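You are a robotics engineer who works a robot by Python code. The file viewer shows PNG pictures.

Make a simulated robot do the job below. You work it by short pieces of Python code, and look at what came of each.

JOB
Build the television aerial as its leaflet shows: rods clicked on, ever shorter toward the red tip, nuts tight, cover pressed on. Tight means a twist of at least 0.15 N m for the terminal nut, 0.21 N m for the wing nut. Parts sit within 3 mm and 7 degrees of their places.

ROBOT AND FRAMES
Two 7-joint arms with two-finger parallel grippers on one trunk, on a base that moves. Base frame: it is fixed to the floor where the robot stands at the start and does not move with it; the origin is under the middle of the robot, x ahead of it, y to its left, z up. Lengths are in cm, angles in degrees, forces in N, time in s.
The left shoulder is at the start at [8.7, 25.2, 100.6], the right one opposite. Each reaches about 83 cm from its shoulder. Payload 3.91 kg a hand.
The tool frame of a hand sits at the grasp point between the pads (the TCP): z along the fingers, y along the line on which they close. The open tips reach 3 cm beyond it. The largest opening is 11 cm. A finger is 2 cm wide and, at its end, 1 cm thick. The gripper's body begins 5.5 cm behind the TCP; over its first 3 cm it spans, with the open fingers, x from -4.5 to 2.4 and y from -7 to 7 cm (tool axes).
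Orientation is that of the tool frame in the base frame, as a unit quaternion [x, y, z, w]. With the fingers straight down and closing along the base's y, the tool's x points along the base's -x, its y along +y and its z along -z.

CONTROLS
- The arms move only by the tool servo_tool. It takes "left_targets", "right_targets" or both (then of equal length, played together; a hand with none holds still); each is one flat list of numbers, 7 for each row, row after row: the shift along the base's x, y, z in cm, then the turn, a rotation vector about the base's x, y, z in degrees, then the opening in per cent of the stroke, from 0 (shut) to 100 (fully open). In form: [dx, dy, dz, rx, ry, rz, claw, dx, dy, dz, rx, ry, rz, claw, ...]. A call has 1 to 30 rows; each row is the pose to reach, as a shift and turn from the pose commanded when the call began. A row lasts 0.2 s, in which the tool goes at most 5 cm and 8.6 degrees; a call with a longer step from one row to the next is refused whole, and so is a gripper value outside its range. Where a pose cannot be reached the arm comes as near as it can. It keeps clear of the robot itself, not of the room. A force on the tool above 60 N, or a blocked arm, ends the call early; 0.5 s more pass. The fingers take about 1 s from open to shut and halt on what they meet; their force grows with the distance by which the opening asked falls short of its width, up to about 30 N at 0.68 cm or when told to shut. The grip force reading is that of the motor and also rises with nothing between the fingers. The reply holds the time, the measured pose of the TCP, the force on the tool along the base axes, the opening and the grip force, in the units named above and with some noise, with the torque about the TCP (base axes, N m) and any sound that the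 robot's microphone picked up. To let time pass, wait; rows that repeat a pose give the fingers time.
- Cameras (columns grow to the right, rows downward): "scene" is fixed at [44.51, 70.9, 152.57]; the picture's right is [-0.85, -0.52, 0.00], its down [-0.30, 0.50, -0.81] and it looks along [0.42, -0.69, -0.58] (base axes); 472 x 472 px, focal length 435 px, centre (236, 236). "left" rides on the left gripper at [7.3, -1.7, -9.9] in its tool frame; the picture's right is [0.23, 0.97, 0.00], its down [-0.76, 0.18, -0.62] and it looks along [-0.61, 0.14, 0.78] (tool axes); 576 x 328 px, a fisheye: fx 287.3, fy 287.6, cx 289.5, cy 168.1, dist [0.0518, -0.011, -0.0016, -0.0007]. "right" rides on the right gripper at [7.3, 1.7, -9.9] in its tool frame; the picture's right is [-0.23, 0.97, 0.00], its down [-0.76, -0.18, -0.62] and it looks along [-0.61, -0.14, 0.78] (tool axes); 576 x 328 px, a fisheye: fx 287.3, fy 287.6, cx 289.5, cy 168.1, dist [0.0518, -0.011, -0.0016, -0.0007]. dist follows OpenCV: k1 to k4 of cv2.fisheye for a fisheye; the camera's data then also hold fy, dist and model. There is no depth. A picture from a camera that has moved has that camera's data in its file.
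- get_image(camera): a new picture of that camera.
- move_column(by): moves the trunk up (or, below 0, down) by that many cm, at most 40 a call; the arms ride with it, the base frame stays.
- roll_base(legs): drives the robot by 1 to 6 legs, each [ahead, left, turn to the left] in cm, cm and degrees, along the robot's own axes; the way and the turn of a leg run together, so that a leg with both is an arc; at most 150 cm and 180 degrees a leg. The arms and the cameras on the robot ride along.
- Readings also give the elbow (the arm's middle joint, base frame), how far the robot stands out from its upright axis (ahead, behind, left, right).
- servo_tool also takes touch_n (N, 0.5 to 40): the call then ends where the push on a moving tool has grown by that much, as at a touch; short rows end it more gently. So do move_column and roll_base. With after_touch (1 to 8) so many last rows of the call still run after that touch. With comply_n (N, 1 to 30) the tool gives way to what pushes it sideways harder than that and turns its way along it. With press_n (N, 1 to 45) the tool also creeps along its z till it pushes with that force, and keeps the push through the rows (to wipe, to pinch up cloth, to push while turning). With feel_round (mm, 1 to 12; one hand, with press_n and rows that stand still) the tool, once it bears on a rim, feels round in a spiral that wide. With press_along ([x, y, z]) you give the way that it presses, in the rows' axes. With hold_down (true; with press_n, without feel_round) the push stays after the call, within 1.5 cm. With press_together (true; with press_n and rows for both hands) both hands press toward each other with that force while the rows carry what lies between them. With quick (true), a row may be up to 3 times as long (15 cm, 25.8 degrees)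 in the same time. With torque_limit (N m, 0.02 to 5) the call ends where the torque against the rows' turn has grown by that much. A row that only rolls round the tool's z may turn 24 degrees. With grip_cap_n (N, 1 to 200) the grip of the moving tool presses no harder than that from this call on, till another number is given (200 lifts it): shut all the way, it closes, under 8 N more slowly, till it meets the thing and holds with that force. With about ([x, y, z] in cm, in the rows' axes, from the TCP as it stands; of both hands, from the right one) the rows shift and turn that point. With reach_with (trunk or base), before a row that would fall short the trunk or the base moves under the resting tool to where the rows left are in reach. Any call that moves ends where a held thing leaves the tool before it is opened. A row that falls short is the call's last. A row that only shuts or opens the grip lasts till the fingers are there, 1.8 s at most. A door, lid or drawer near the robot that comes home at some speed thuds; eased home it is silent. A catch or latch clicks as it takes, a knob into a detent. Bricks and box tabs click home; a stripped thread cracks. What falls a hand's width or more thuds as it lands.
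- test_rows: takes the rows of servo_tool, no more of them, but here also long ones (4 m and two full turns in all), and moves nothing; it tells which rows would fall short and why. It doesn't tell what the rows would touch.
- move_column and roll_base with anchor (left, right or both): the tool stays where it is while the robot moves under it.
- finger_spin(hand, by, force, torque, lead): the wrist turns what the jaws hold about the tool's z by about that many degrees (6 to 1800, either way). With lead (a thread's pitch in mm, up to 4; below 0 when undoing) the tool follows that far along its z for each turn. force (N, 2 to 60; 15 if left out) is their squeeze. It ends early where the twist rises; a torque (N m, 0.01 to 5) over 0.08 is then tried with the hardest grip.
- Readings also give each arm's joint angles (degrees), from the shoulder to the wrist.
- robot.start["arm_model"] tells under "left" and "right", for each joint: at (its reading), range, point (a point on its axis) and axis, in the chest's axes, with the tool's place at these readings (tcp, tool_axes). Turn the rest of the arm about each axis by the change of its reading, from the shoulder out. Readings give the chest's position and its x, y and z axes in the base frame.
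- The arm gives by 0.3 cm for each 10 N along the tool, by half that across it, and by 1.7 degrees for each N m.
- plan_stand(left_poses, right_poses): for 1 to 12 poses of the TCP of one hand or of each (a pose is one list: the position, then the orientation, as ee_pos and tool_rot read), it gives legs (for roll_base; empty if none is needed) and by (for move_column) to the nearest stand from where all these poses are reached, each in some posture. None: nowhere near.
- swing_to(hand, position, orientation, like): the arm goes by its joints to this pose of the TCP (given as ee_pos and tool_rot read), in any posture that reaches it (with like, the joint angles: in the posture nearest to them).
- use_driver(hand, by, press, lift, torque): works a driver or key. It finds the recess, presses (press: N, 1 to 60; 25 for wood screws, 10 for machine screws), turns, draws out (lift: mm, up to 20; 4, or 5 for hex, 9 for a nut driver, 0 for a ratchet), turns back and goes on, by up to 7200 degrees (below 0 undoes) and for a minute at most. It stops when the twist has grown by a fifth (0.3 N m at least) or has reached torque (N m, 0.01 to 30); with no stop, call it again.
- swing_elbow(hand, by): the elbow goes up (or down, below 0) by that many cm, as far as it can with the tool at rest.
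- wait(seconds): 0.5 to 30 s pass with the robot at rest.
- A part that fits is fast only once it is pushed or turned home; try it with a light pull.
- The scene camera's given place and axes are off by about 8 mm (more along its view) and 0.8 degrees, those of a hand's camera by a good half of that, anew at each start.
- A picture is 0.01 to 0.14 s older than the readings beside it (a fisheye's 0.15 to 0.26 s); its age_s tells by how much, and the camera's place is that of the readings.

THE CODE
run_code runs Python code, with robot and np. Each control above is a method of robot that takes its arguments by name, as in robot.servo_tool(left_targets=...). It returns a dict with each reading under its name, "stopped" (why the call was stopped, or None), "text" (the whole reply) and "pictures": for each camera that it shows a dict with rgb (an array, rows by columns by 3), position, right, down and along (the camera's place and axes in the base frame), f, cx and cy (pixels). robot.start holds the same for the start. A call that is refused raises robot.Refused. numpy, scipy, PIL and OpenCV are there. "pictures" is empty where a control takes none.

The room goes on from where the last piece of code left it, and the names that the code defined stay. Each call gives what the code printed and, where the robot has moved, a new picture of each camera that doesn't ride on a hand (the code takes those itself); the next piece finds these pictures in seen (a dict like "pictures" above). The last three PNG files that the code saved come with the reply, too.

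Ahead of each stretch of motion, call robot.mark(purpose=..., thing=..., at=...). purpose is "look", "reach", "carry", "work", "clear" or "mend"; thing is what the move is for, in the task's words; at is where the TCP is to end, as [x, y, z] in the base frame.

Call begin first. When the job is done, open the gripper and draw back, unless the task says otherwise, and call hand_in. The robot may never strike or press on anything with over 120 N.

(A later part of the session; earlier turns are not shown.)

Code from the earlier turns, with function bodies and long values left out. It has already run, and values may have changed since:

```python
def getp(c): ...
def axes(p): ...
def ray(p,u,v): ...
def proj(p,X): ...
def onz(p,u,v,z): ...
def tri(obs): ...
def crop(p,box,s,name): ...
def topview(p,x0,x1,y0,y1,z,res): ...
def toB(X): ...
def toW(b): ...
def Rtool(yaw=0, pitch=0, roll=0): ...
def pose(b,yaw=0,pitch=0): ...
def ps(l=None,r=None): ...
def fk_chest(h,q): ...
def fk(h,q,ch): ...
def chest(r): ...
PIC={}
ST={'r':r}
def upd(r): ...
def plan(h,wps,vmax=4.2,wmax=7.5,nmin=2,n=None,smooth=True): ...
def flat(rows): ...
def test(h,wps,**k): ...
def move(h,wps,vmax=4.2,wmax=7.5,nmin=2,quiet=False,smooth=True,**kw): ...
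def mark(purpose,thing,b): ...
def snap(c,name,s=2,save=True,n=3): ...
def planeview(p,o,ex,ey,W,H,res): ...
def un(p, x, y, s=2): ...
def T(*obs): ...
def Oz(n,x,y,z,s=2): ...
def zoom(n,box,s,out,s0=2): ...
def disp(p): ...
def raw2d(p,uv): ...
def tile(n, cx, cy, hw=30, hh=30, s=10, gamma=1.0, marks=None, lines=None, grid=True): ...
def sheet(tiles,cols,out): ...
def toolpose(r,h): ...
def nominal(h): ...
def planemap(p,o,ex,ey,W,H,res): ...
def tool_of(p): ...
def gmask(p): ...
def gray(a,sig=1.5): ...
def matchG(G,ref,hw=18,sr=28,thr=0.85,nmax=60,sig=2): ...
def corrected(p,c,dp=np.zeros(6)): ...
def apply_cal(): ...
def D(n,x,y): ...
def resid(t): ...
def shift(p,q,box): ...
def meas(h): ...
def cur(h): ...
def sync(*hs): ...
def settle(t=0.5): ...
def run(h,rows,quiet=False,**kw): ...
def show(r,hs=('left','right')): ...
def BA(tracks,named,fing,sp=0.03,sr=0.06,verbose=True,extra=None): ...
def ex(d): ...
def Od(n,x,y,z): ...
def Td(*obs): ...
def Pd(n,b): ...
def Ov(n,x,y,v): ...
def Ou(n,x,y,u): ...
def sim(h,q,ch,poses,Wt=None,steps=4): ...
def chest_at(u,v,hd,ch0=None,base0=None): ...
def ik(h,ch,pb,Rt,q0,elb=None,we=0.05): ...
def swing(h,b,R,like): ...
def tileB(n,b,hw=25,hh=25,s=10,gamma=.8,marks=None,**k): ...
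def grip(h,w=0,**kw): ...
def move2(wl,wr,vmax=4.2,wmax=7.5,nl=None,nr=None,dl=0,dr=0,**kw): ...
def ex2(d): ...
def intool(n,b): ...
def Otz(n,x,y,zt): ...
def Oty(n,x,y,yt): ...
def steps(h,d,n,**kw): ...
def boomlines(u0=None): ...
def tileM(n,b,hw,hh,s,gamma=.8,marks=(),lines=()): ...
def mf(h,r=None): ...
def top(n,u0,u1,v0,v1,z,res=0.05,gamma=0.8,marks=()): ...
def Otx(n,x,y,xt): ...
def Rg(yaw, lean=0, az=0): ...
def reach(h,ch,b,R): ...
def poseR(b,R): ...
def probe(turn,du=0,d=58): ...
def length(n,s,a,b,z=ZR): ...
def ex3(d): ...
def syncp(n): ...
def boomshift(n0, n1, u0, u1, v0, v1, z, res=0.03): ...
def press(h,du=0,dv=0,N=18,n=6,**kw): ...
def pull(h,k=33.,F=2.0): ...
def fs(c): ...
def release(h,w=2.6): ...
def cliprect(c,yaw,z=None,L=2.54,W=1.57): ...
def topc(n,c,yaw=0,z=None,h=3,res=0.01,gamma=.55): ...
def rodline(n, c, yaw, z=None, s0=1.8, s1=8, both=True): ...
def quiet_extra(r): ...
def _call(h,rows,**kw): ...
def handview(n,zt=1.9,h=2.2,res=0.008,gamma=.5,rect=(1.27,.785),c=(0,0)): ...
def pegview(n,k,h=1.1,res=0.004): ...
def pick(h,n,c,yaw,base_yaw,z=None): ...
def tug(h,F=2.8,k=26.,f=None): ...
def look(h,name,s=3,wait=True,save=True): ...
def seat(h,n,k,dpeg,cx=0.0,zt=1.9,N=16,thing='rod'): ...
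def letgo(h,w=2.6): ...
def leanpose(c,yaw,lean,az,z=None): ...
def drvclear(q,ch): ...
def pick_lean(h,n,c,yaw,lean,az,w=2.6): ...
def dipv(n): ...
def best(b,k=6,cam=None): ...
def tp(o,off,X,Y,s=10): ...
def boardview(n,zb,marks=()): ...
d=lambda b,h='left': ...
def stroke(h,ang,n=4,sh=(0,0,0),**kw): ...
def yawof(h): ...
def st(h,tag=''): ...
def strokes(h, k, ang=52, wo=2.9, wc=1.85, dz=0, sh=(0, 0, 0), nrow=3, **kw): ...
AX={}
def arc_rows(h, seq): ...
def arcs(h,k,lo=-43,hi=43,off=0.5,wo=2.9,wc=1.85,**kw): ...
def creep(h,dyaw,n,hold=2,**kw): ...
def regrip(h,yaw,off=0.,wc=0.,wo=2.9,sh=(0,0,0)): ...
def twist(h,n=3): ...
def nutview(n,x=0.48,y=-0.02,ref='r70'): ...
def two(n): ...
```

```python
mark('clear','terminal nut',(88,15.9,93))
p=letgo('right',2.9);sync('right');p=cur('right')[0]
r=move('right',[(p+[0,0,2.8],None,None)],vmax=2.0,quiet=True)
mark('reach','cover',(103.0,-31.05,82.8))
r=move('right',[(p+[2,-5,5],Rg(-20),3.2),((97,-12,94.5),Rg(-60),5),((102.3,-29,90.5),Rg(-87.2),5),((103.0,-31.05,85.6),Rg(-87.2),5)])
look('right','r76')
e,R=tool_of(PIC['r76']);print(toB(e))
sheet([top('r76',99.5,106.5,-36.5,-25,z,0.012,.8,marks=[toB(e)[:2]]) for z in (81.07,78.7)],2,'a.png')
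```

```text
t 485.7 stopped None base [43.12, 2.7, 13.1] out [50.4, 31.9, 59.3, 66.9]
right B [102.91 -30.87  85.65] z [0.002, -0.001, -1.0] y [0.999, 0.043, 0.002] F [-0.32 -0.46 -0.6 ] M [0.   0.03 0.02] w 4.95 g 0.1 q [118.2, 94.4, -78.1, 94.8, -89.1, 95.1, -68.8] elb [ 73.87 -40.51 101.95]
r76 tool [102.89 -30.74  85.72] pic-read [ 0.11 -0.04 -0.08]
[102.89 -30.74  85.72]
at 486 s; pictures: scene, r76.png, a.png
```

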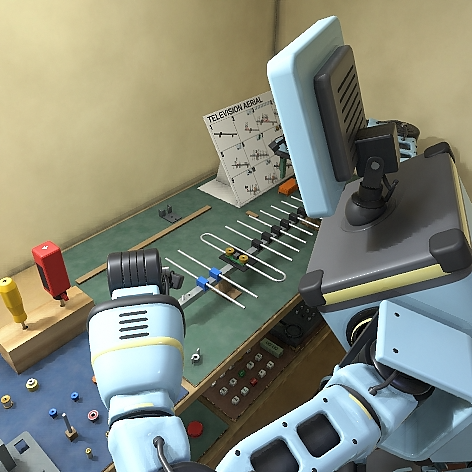

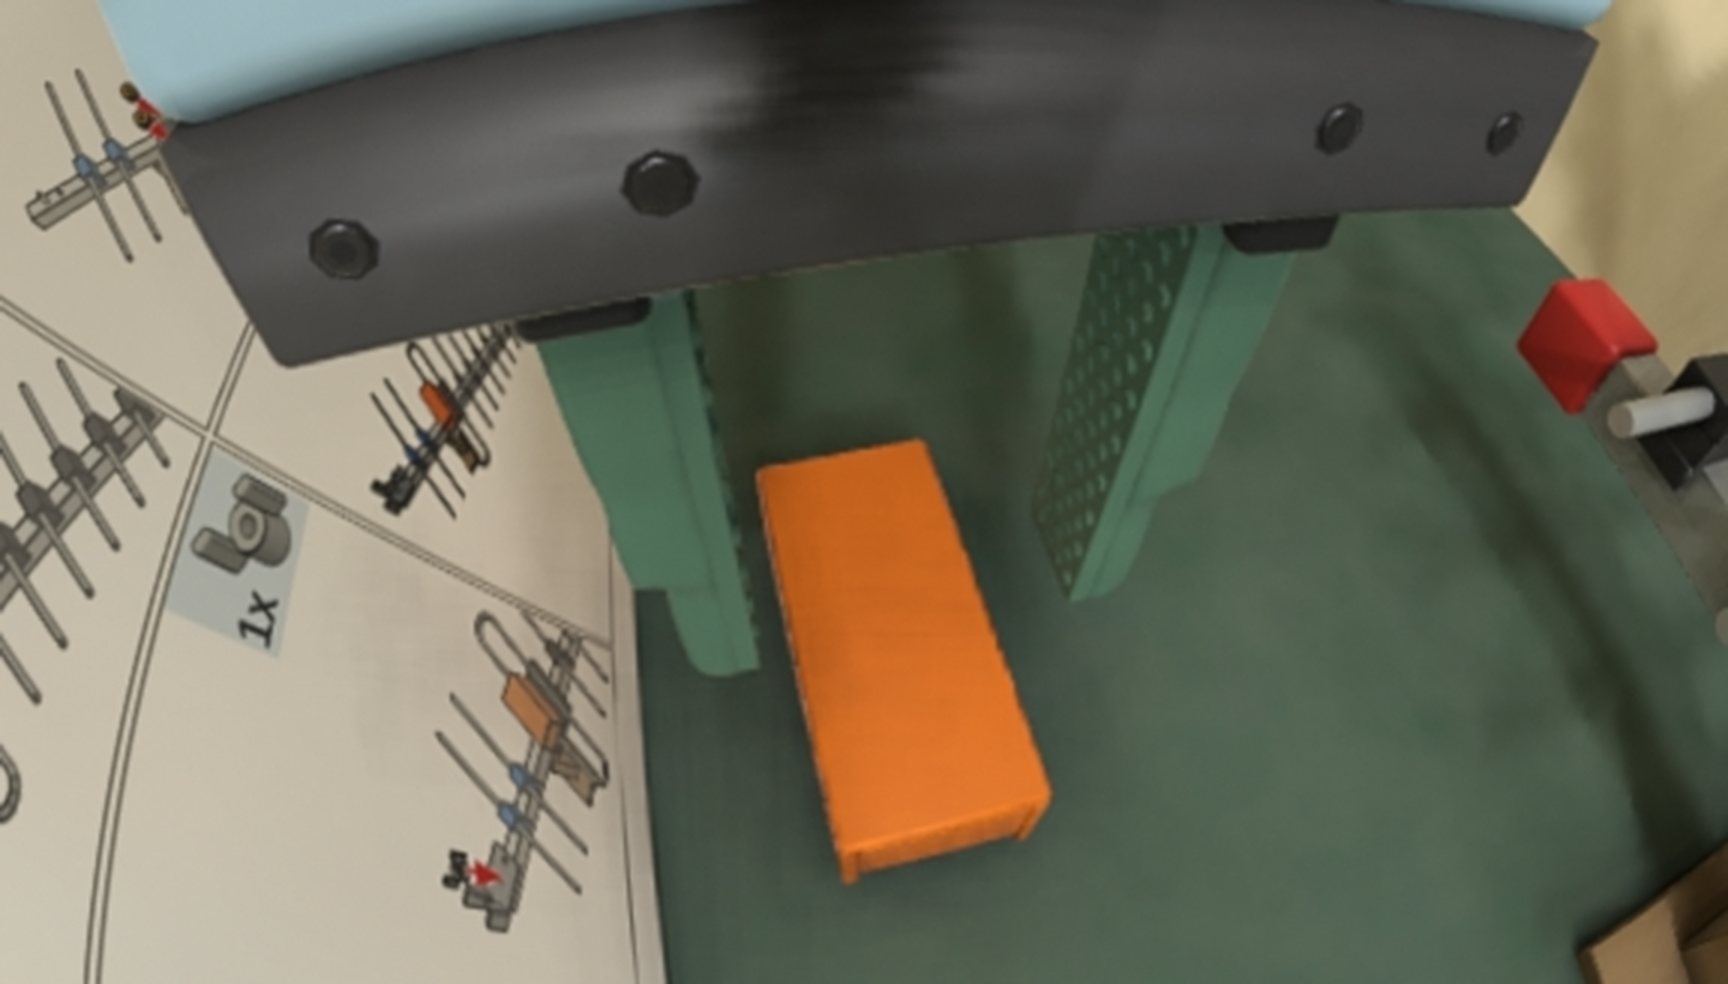

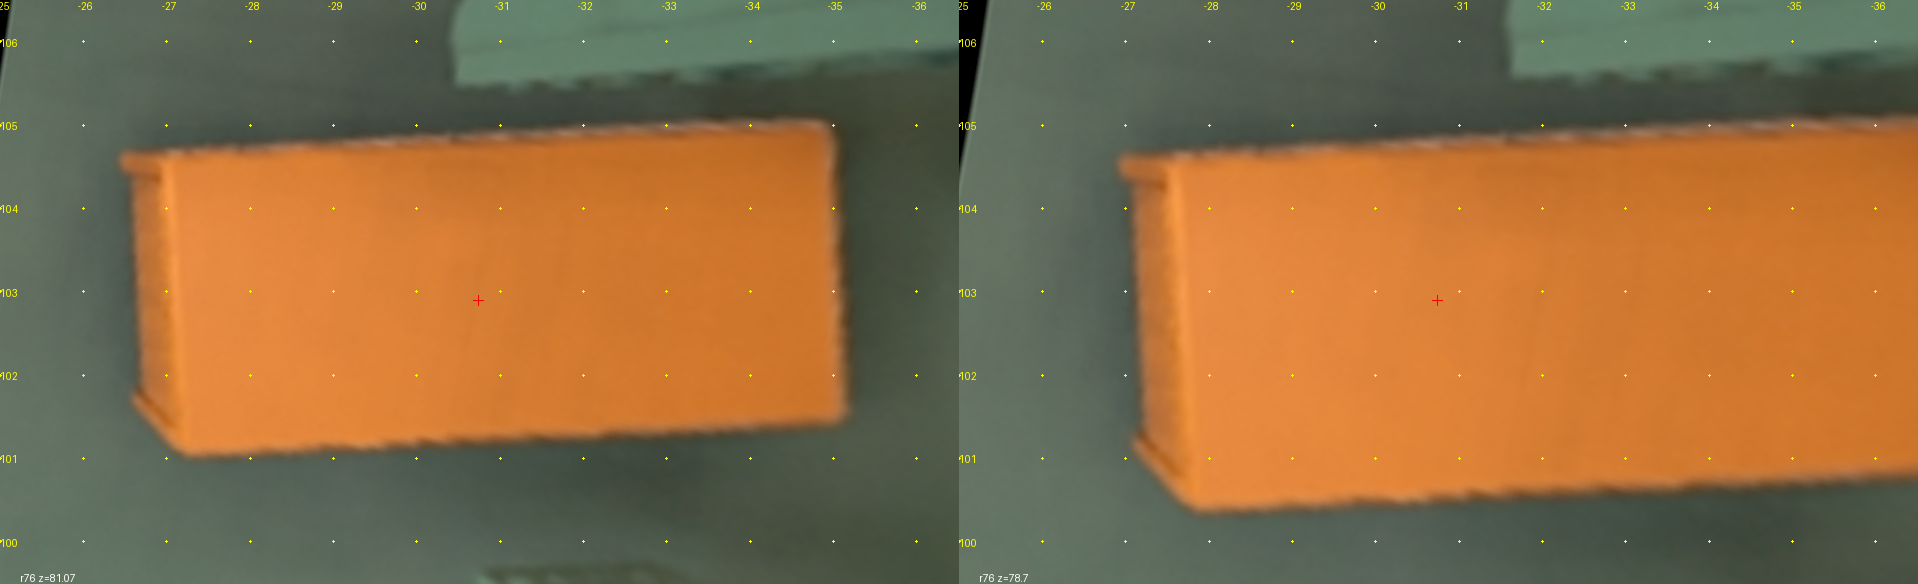

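```python
r=move('right',[((103.1,-31.15,82.75),Rg(-86.9),4.4)],vmax=1.3,touch_n=4)
r=grip('right');show(r,('right',))
look('right','r77')
handview('r77',zt=1.7,h=4.8,res=0.01,rect=(4.0,1.8),gamma=.8).save('a.png')
```

```text
t 487.8 stopped None base [43.12, 2.7, 13.1] out [50.4, 31.9, 59.3, 67.1]
right B [103.04 -31.03  82.8 ] z [0.002, -0.001, -1.0] y [0.999, 0.053, 0.001] F [-0.42  0.64 -0.4 ] M [-0.02 -0.    0.  ] w 4.35 g 0.1 q [115.3, 94.7, -80.3, 94.5, -89.3, 90.0, -69.8] elb [ 73.65 -40.36 101.78]
t 488.8 stopped None base [43.12, 2.7, 13.1] out [50.4, 31.9, 59.3, 67.1]
right B [103.03 -31.03  82.8 ] z [0.002, -0.001, -1.0] y [0.999, 0.053, 0.001] F [ 0.74  0.43 -1.  ] M [-0.01  0.01 -0.01] w 3.51 g 30.0 q [115.3, 94.8, -80.3, 94.5, -89.3, 90.0, -69.8] elb [ 73.6  -40.27 101.71]
r77 tool [103.03 -31.03  82.82] pic-read [-0.01 -0.01  0.05]
at 489 s; pictures: scene, r77.png, a.png
```

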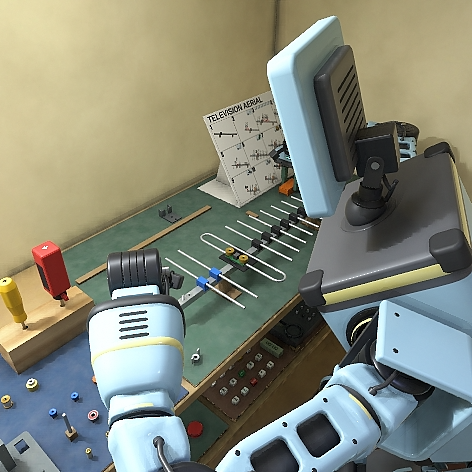

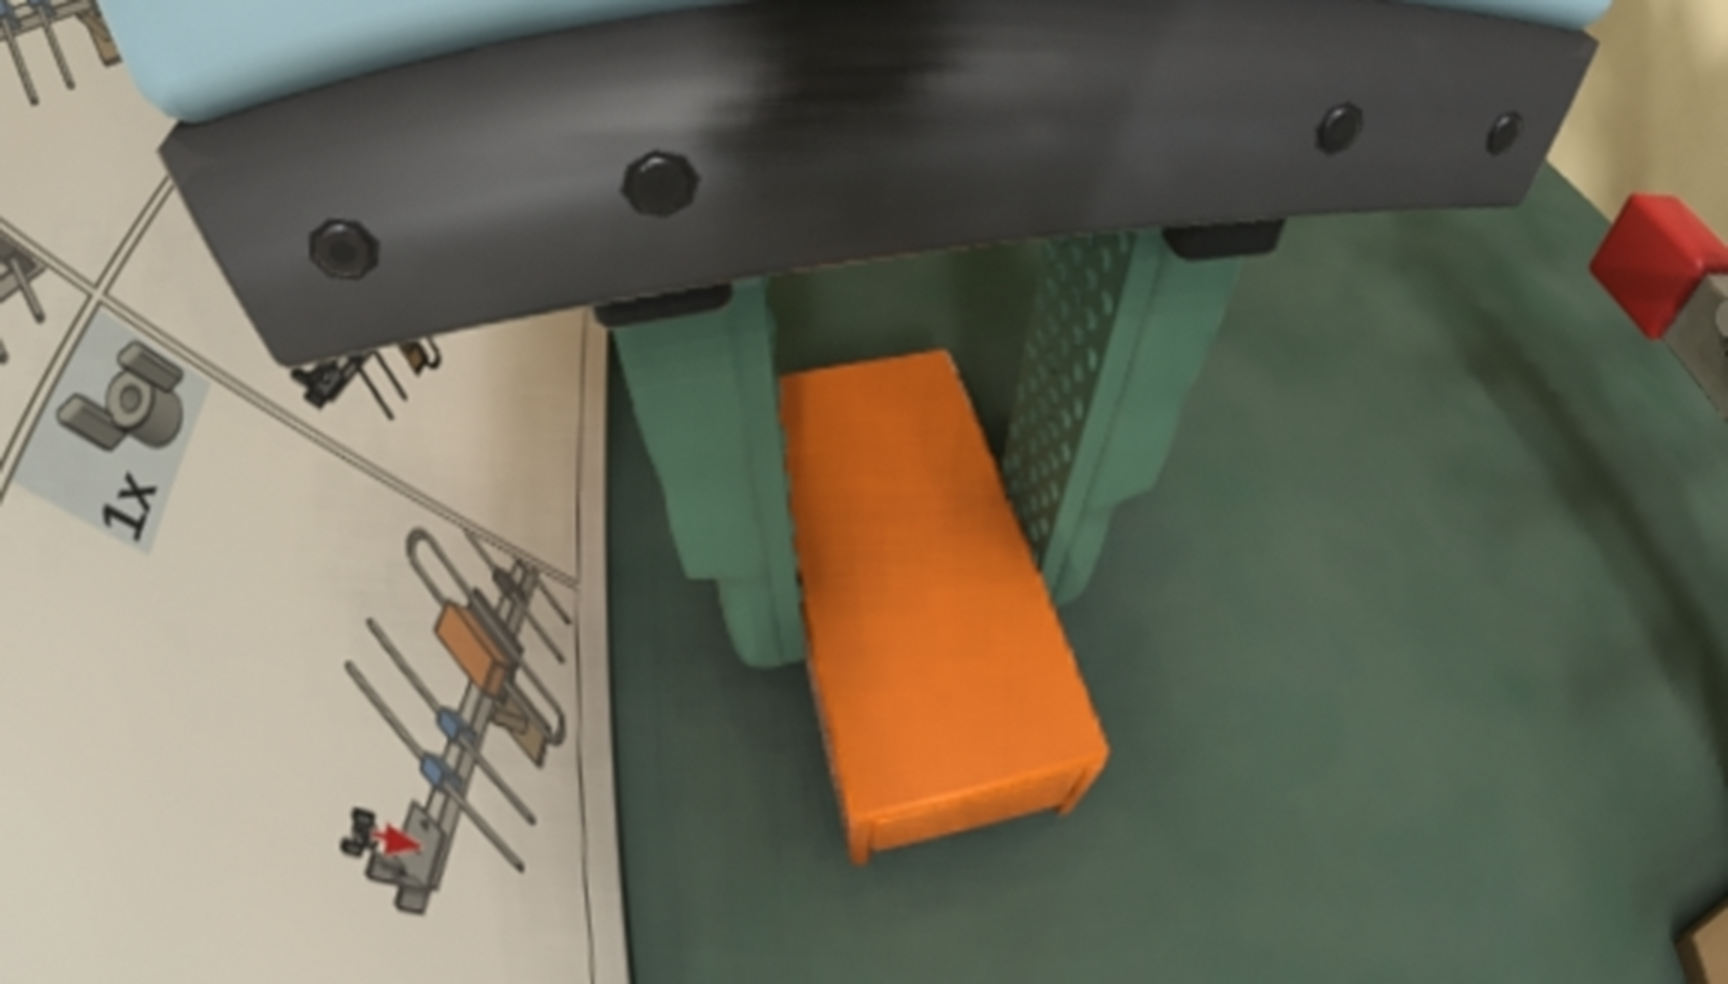

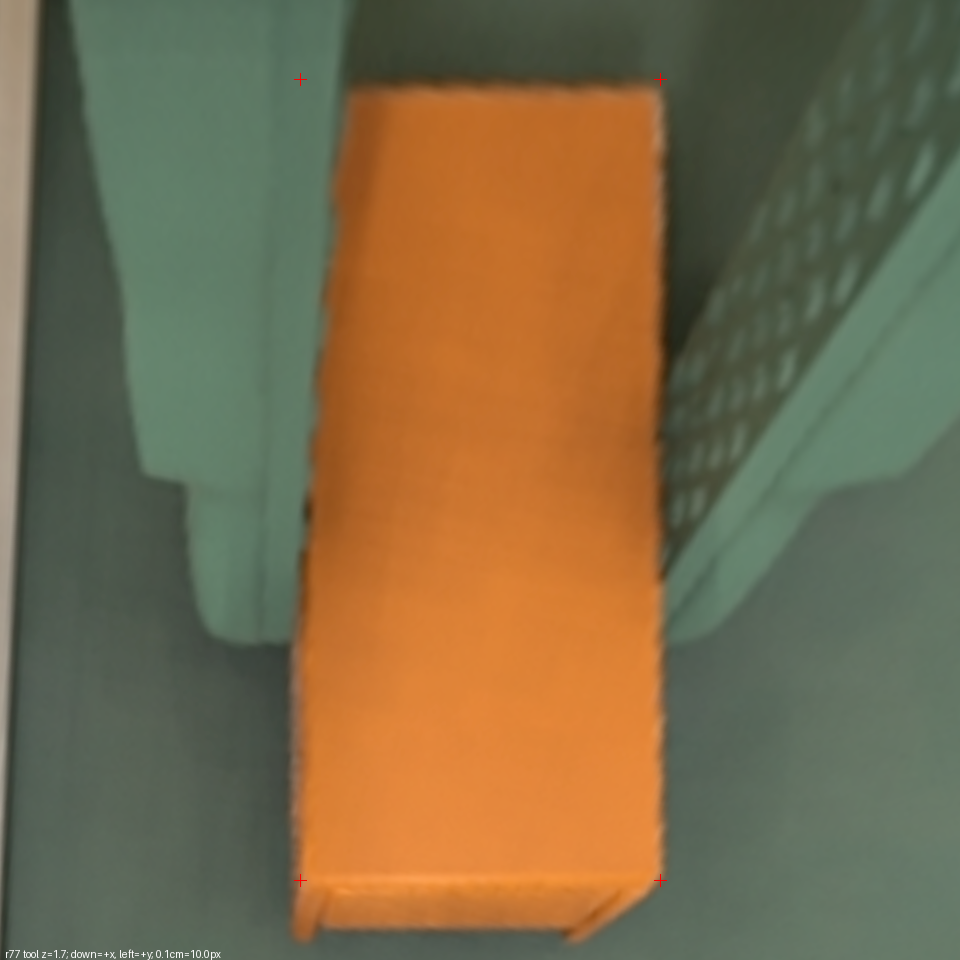

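```python
mark('carry','cover',(85.75,15.85,89.87))
p=cur('right')[0]
r=move('right',[(p+[0,0.2,4],None,None),((101.5,-26,92.5),Rg(-80),None),((93,-3,96),Rg(-35),None),((86.3,14.8,95),Rg(0.4),None),((85.78,15.87,92.3),Rg(0.4),None)])
look('right','r78')
def covview(n):
    e,R=tool_of(PIC[n]);c=[toB(e+R@[0.03+a*4,b*1.8,4.12]) for a in(-1,1) for b in(-1,1)];print('centre',np.mean(c,0),'yaw',np.degrees(np.arctan2(c[0][1]-c[2][1],c[0][0]-c[2][0])))
    sheet([top(m,79,91,10.5,21,85.75,0.014,.6,marks=[q[:2] for q in c]) for m in('r74',n)],2,'a.png')
covview('r78')
```

```text
t 493.6 stopped None base [43.12, 2.7, 13.1] out [50.4, 31.9, 59.2, 48.3]
right B [85.88 15.99 92.22] z [-0.002, 0.002, -1.0] y [-0.006, 1.0, 0.002] F [ 0.07 -0.39 -0.8 ] M [ 0.02 -0.01  0.  ] w 3.51 g 29.3 q [135.0, 34.9, -82.3, 118.6, -76.2, 97.5, -71.8] elb [ 92.78 -14.01 106.56]
r78 tool [85.92 15.97 92.21] pic-read [ 0.05 -0.01 -0.05]
centre [85.88 15.98 88.09] yaw 0.34774231094900354
at 494 s; pictures: scene, r78.png, a.png
```

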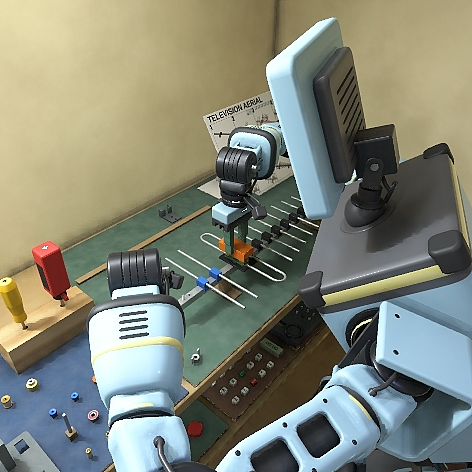

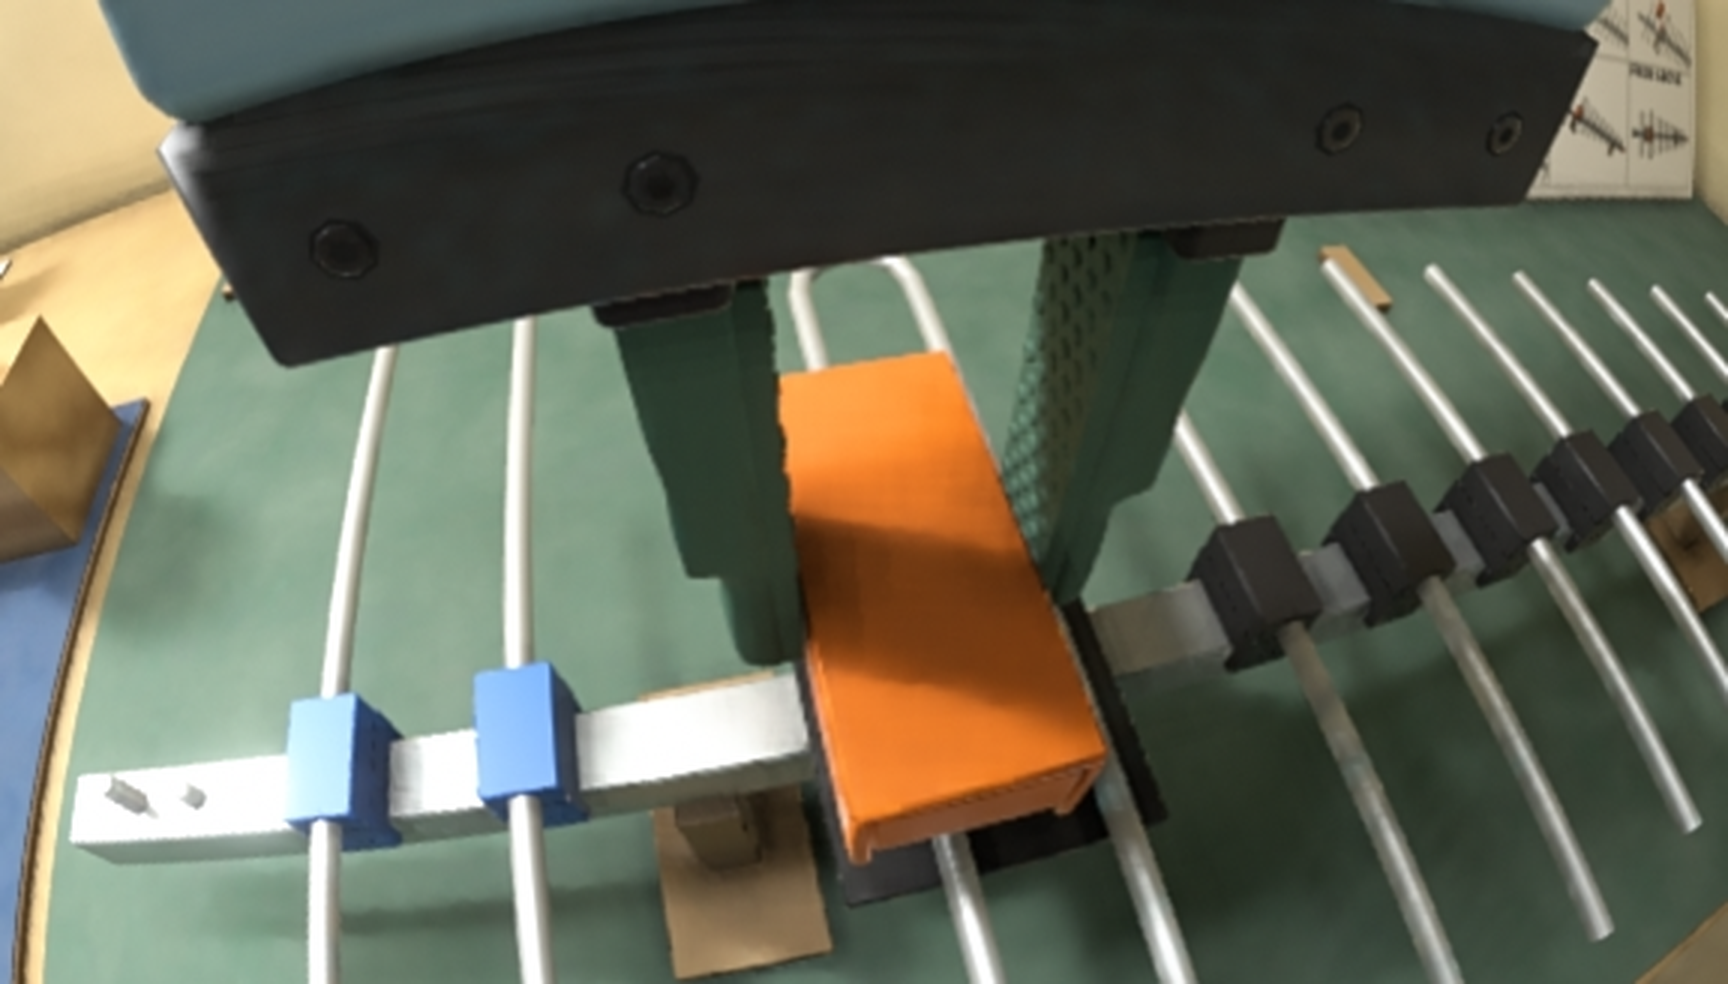

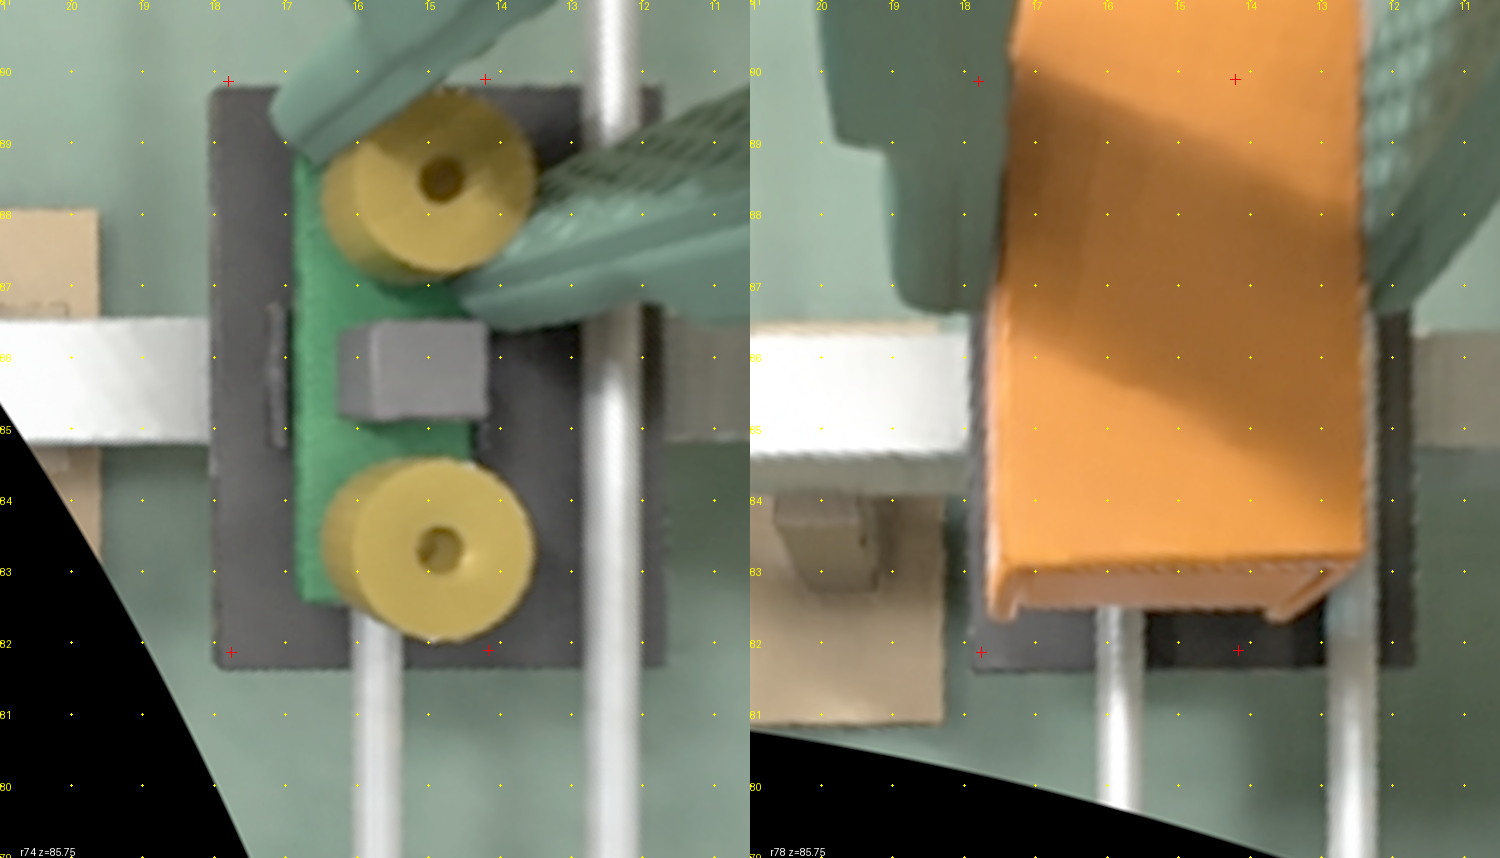

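```python
p=cur('right')[0]
r=move('right',[(p+[-0.13,-0.07,-0.5],None,None),(p+[-0.13,-0.07,-1.75],None,None)],vmax=0.7,touch_n=3)
look('right','r79',save=False);covview('r79')
```

```text
t 495.2 stopped None base [43.12, 2.7, 13.1] out [50.4, 31.9, 59.2, 48.5]
right B [85.74 15.81 90.56] z [-0.002, -0.0, -1.0] y [-0.006, 1.0, -0.0] F [ 0.09 -0.49  0.1 ] M [-0.03  0.01  0.01] w 3.51 g 29.8 q [133.2, 35.3, -83.3, 120.1, -78.4, 96.3, -71.1] elb [ 92.81 -13.98 105.54]
r79 tool [85.76 15.83 90.59] pic-read [0.06 0.03 0.02]
centre [85.71 15.84 86.47] yaw 0.3265934747028435
at 496 s; pictures: scene, a.png
```

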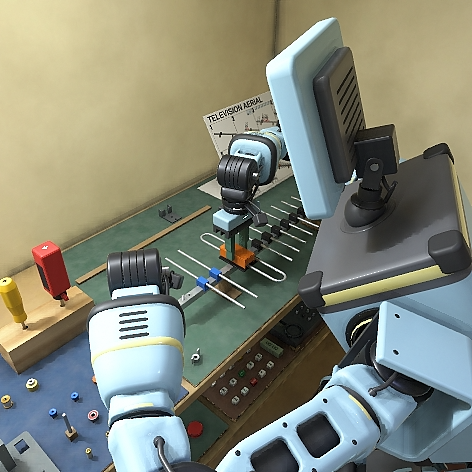

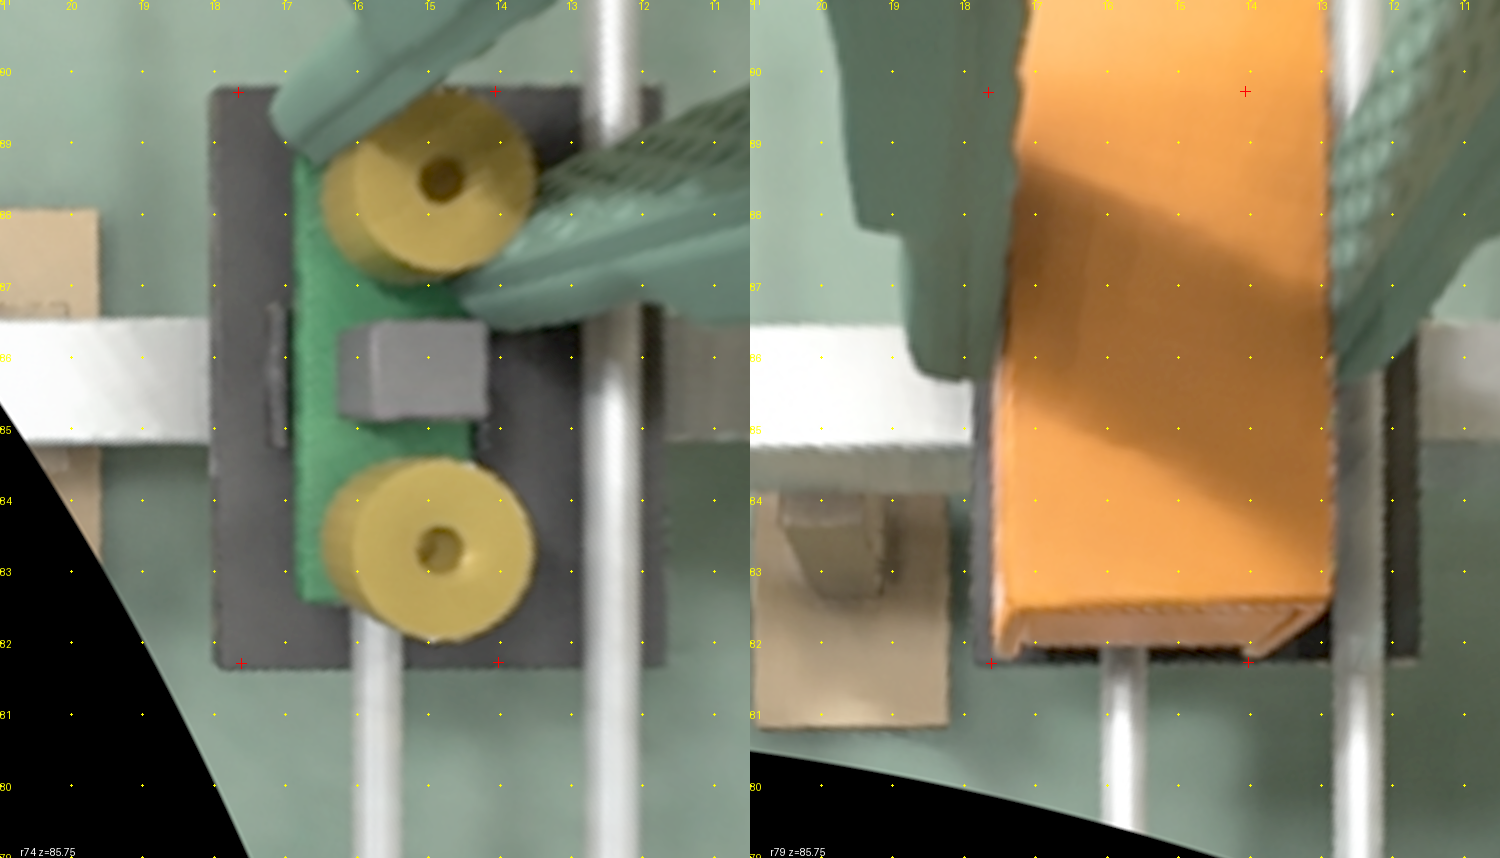

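```python
mark('work','cover',(85.78,15.8,89.87))
r=run('right',[d([0.05,-0.02,-0.15],'right'),d([0.05,-0.02,-0.3],'right'),d([0.05,-0.02,-0.45],'right'),d([0.05,-0.02,-0.6],'right')],touch_n=3,quiet=True);st('right')
r=press('right',0,0,N=18,n=7)
look('right','r80',save=False);st('right');covview('r80')
```

```text
>> ['heard: snap', "stopped in row 4 (right hand): the force on the tool changed by as much as was asked; the commanded pose now lies on the row's line, as far along as the tool got"]
 t 497.3 p [85.8  15.85 89.91] yaw 0.4 F [ 0.41  0.58 -2.6 ] M [-0.06 -0.1  -0.02] w 3.51 g 29.9
t 498.9 stopped None base [43.12, 2.7, 13.1] out [50.4, 32.0, 59.3, 48.5]
right B [85.8  15.85 89.91] z [0.002, 0.002, -1.0] y [-0.006, 1.0, 0.002] F [ 2.67  0.98 18.2 ] M [-0.15 -0.02  0.03] w 3.51 g 29.8 q [132.5, 35.4, -83.5, 120.3, -79.5, 96.0, -71.2] elb [ 92.89 -14.16 105.02]
meanF [ 2.46  0.76 16.05]
r80 tool [85.78 15.82 89.93] pic-read [-0.04 -0.05  0.04]
 t 499.4 p [85.8  15.85 89.91] yaw 0.4 F [ 2.71  0.17 18.1 ] M [-0.18  0.02 -0.01] w 3.51 g 29.8
centre [85.76 15.83 85.81] yaw 0.31556011218864427
at 499 s; pictures: scene, a.png
```

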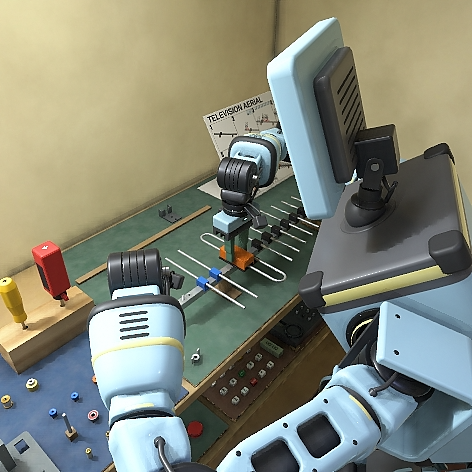

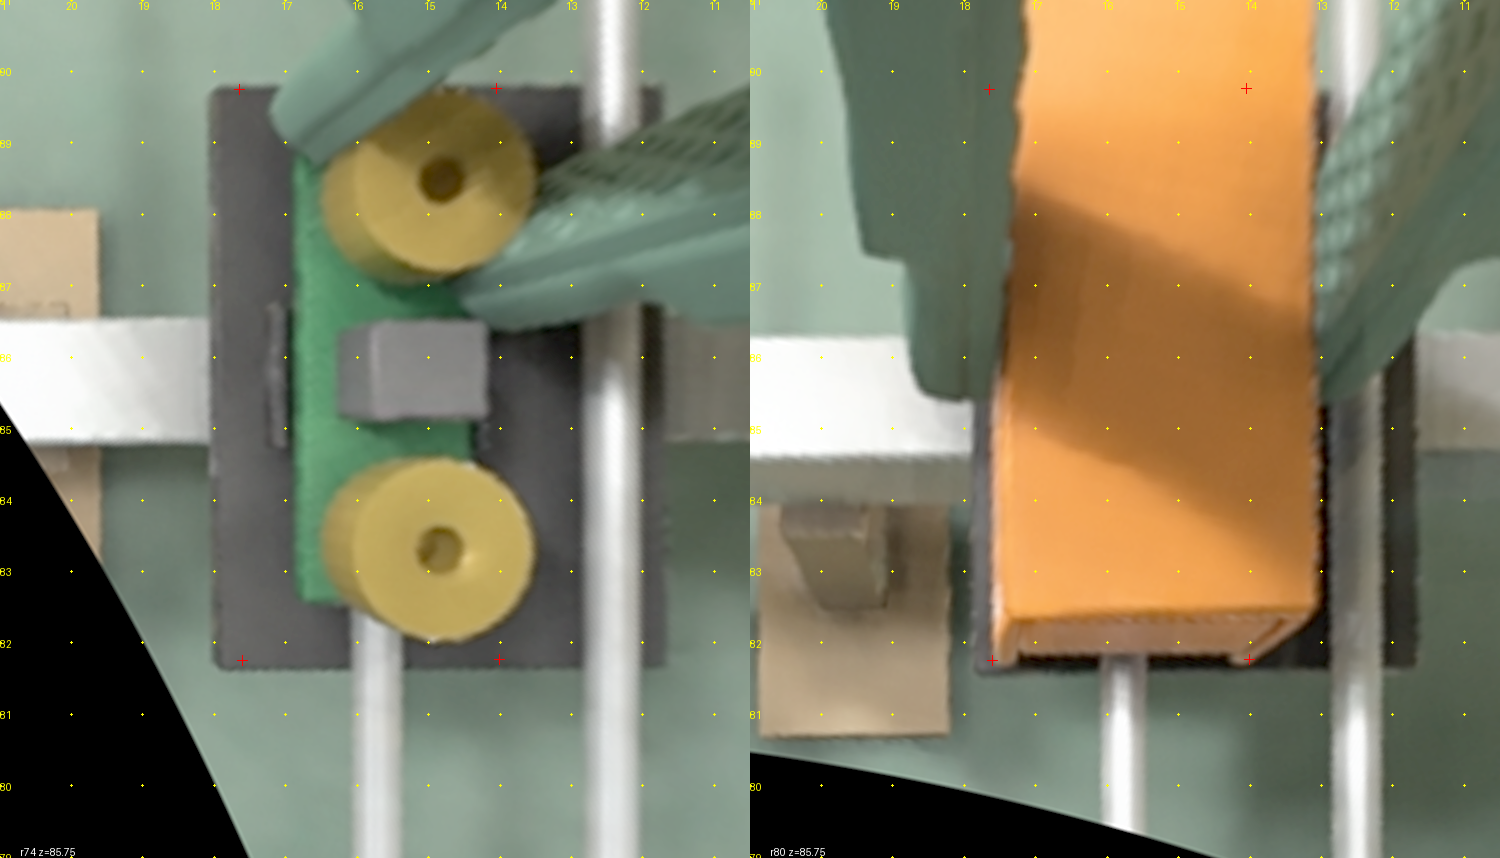

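```python
mark('clear','cover',(85.8,15.85,93.5))
r=run('right',[d([0,0,0.28],'right'),d([0,0,0.55],'right')],quiet=True);st('right')
p=letgo('right',4.5);sync('right');p=cur('right')[0]
r=move('right',[(p+[0,0,2.6],None,None)],vmax=2.0,quiet=True)
look('right','r81')
r=ST['r'];ch=chest(r);qR=np.array(r['right_joint angles'])
for ln in (8,12):
    wp=[((92,14.5,95),Rg(0.4)),((112,9,91),Rg(0.5,ln,0.5)),((121.8,7,85.5),Rg(0.5,ln,0.5)),((122.3,7,82.4),Rg(0.5,ln,0.5)),((120,8,90),Rg(0.5,ln,0.5)),((102,24,95),Rg(45,ln,45)),((85.7,36.3,92),Rg(90.4,ln,90.4)),((85.7,36.3,89),Rg(90.4,ln,90.4))]
    for (q_,el,e,w),p_ in zip(sim('right',qR,ch,wp),wp): print(ln,p_[0],np.round(q_),el,e)
sheet([top(n,82.5,89,29,37.5,85.3,0.012,.8) for n in('r78','r81','l63','r70')],2,'a.png')
```

```text
t 499.9 p [85.8  15.85 89.91] yaw 0.4 F [ 3.42 -0.41  6.1 ] M [-0.09 -0.12  0.04] w 3.51 g 29.8
r81 tool [85.73 15.75 92.36] pic-read [ 0.11 -0.1  -0.09]
8 (92, 14.5, 95) [136.  38. -81. 109. -77. 102. -84.] [ 92.55 -15.52 106.84] 0.0
8 (112, 9, 91) [ 132.   40.  -86.   78.  -94.   96. -119.] [ 92.69 -16.47 104.57] 0.0
8 (121.8, 7, 85.5) [ 127.   29.  -87.   45.  -96.   88. -141.] [ 93.52 -10.1  102.34] 0.0
8 (122.3, 7, 82.4) [ 124.   28.  -88.   42.  -97.   85. -143.] [ 93.54  -9.47 100.86] 0.0
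8 (120, 8, 90) [ 131.   30.  -87.   51.  -96.   92. -137.] [ 93.36 -10.94 104.45] 0.0
8 (102, 24, 95) [ 134.   23.  -82.   81.  -88.   96. -144.] [ 92.96  -7.03 106.68] 0.0
8 (85.7, 36.3, 92) [ 131.    4.  -81.   85.  -87.   92. -166.] [ 90.43   3.66 105.25] 0.0
8 (85.7, 36.3, 89) [ 129.    5.  -83.   86.  -89.   90. -166.] [ 90.69   3.48 103.64] 0.0
12 (92, 14.5, 95) [136.  38. -81. 109. -77. 102. -84.] [ 92.55 -15.52 106.84] 0.0
12 (112, 9, 91) [ 132.   41.  -86.   82.  -97.   94. -117.] [ 92.52 -17.24 104.57] 0.0
12 (121.8, 7, 85.5) [ 127.   32.  -88.   52.  -99.   85. -137.] [ 93.46 -11.86 102.21] 0.0
12 (122.3, 7, 82.4) [ 124.   31.  -88.   50. -100.   82. -138.] [ 93.5  -11.35 100.75] 0.0
12 (120, 8, 90) [ 131.   33.  -87.   57.  -98.   90. -134.] [ 93.29 -12.44 104.31] 0.0
12 (102, 24, 95) [ 134.   25.  -82.   85.  -90.   93. -142.] [ 93.06  -8.22 106.57] 0.0
12 (85.7, 36.3, 92) [ 131.    7.  -81.   88.  -88.   88. -165.] [ 90.98   2.45 104.99] 0.0
12 (85.7, 36.3, 89) [ 128.    7.  -83.   89.  -90.   86. -165.] [ 91.21   2.26 103.39] 0.0
at 502 s; pictures: scene, r81.png, a.png
```

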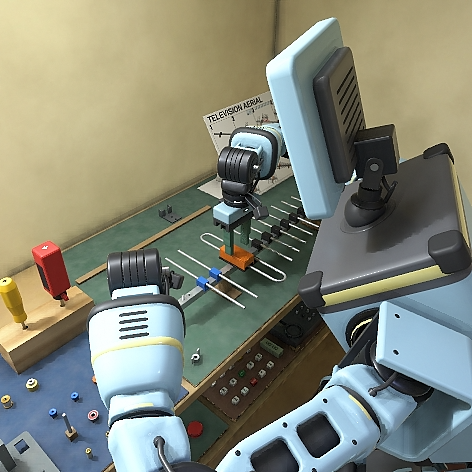

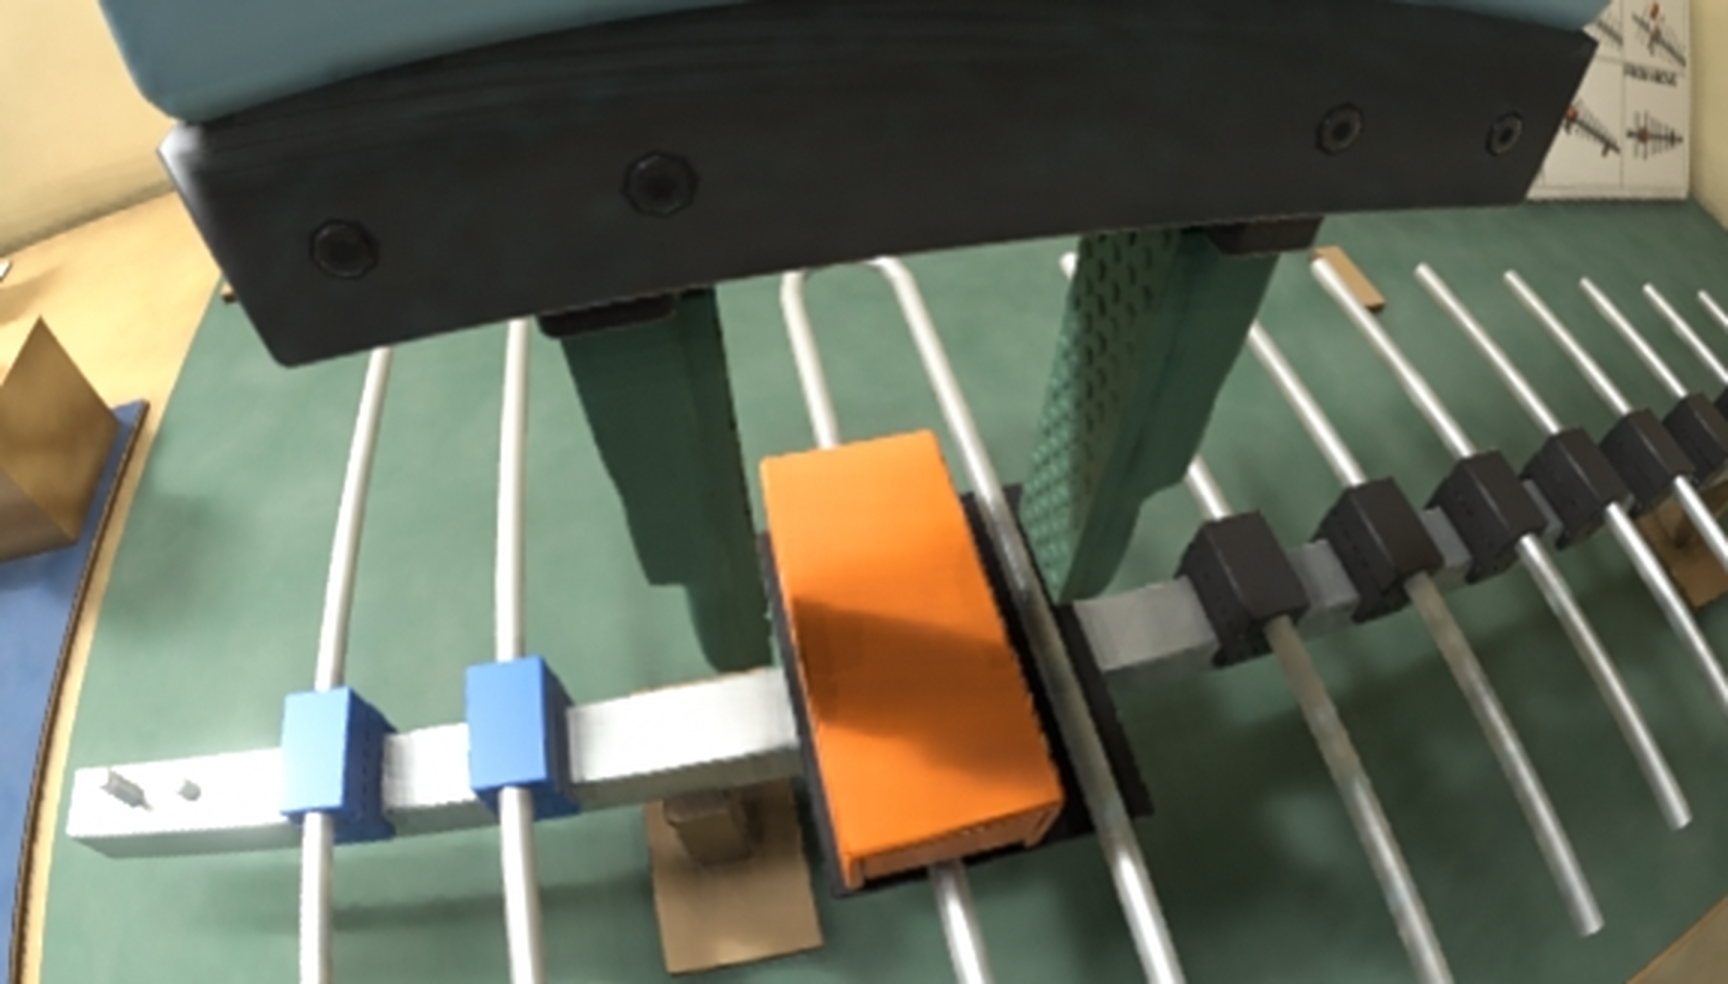

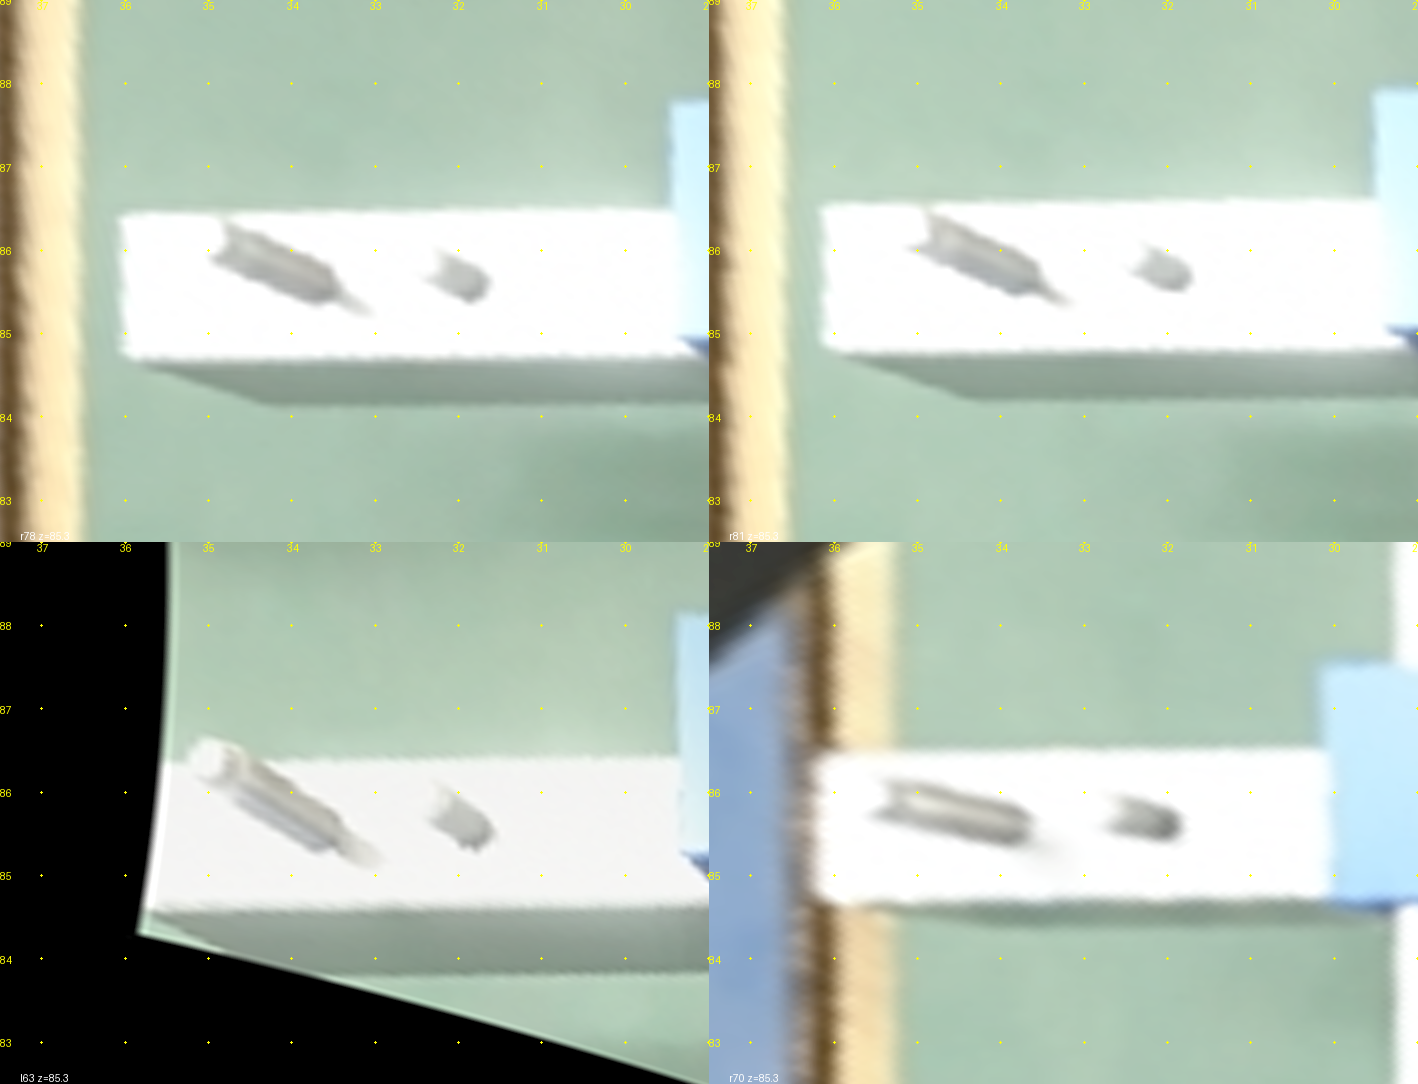

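```python
mark('reach','mast bracket',(122.4,7,82.4))
RK=Rg(0.5,8,0.5)
r=move('right',[((92,14.5,94.5),Rg(0.4),None),((112,9,91),RK,5.2),((121.9,7,85.6),RK,5.2)])
look('right','r82')
e,R=tool_of(PIC['r82'])
sheet([top('r82',116.5,125,3,11,z,0.011,.7,marks=[toB(e+R@[0,0,2.2])[:2]]) for z in (79.0,81.05)],2,'a.png')
```

```text
t 505.3 stopped None base [43.12, 2.7, 13.1] out [75.9, 31.9, 59.2, 44.6]
right B [121.83   6.88  85.39] z [0.13, -0.002, -0.991] y [-0.006, 1.0, -0.003] F [-1.06  0.83  0.3 ] M [-0.02  0.04  0.01] w 5.14 g 0.0 q [126.4, 28.5, -85.8, 43.8, -97.6, 88.3, -141.9] elb [ 93.58  -9.79 102.19]
r82 tool [121.83   6.86  85.42] pic-read [ 0.03 -0.1   0.05]
at 506 s; pictures: scene, r82.png, a.png
```

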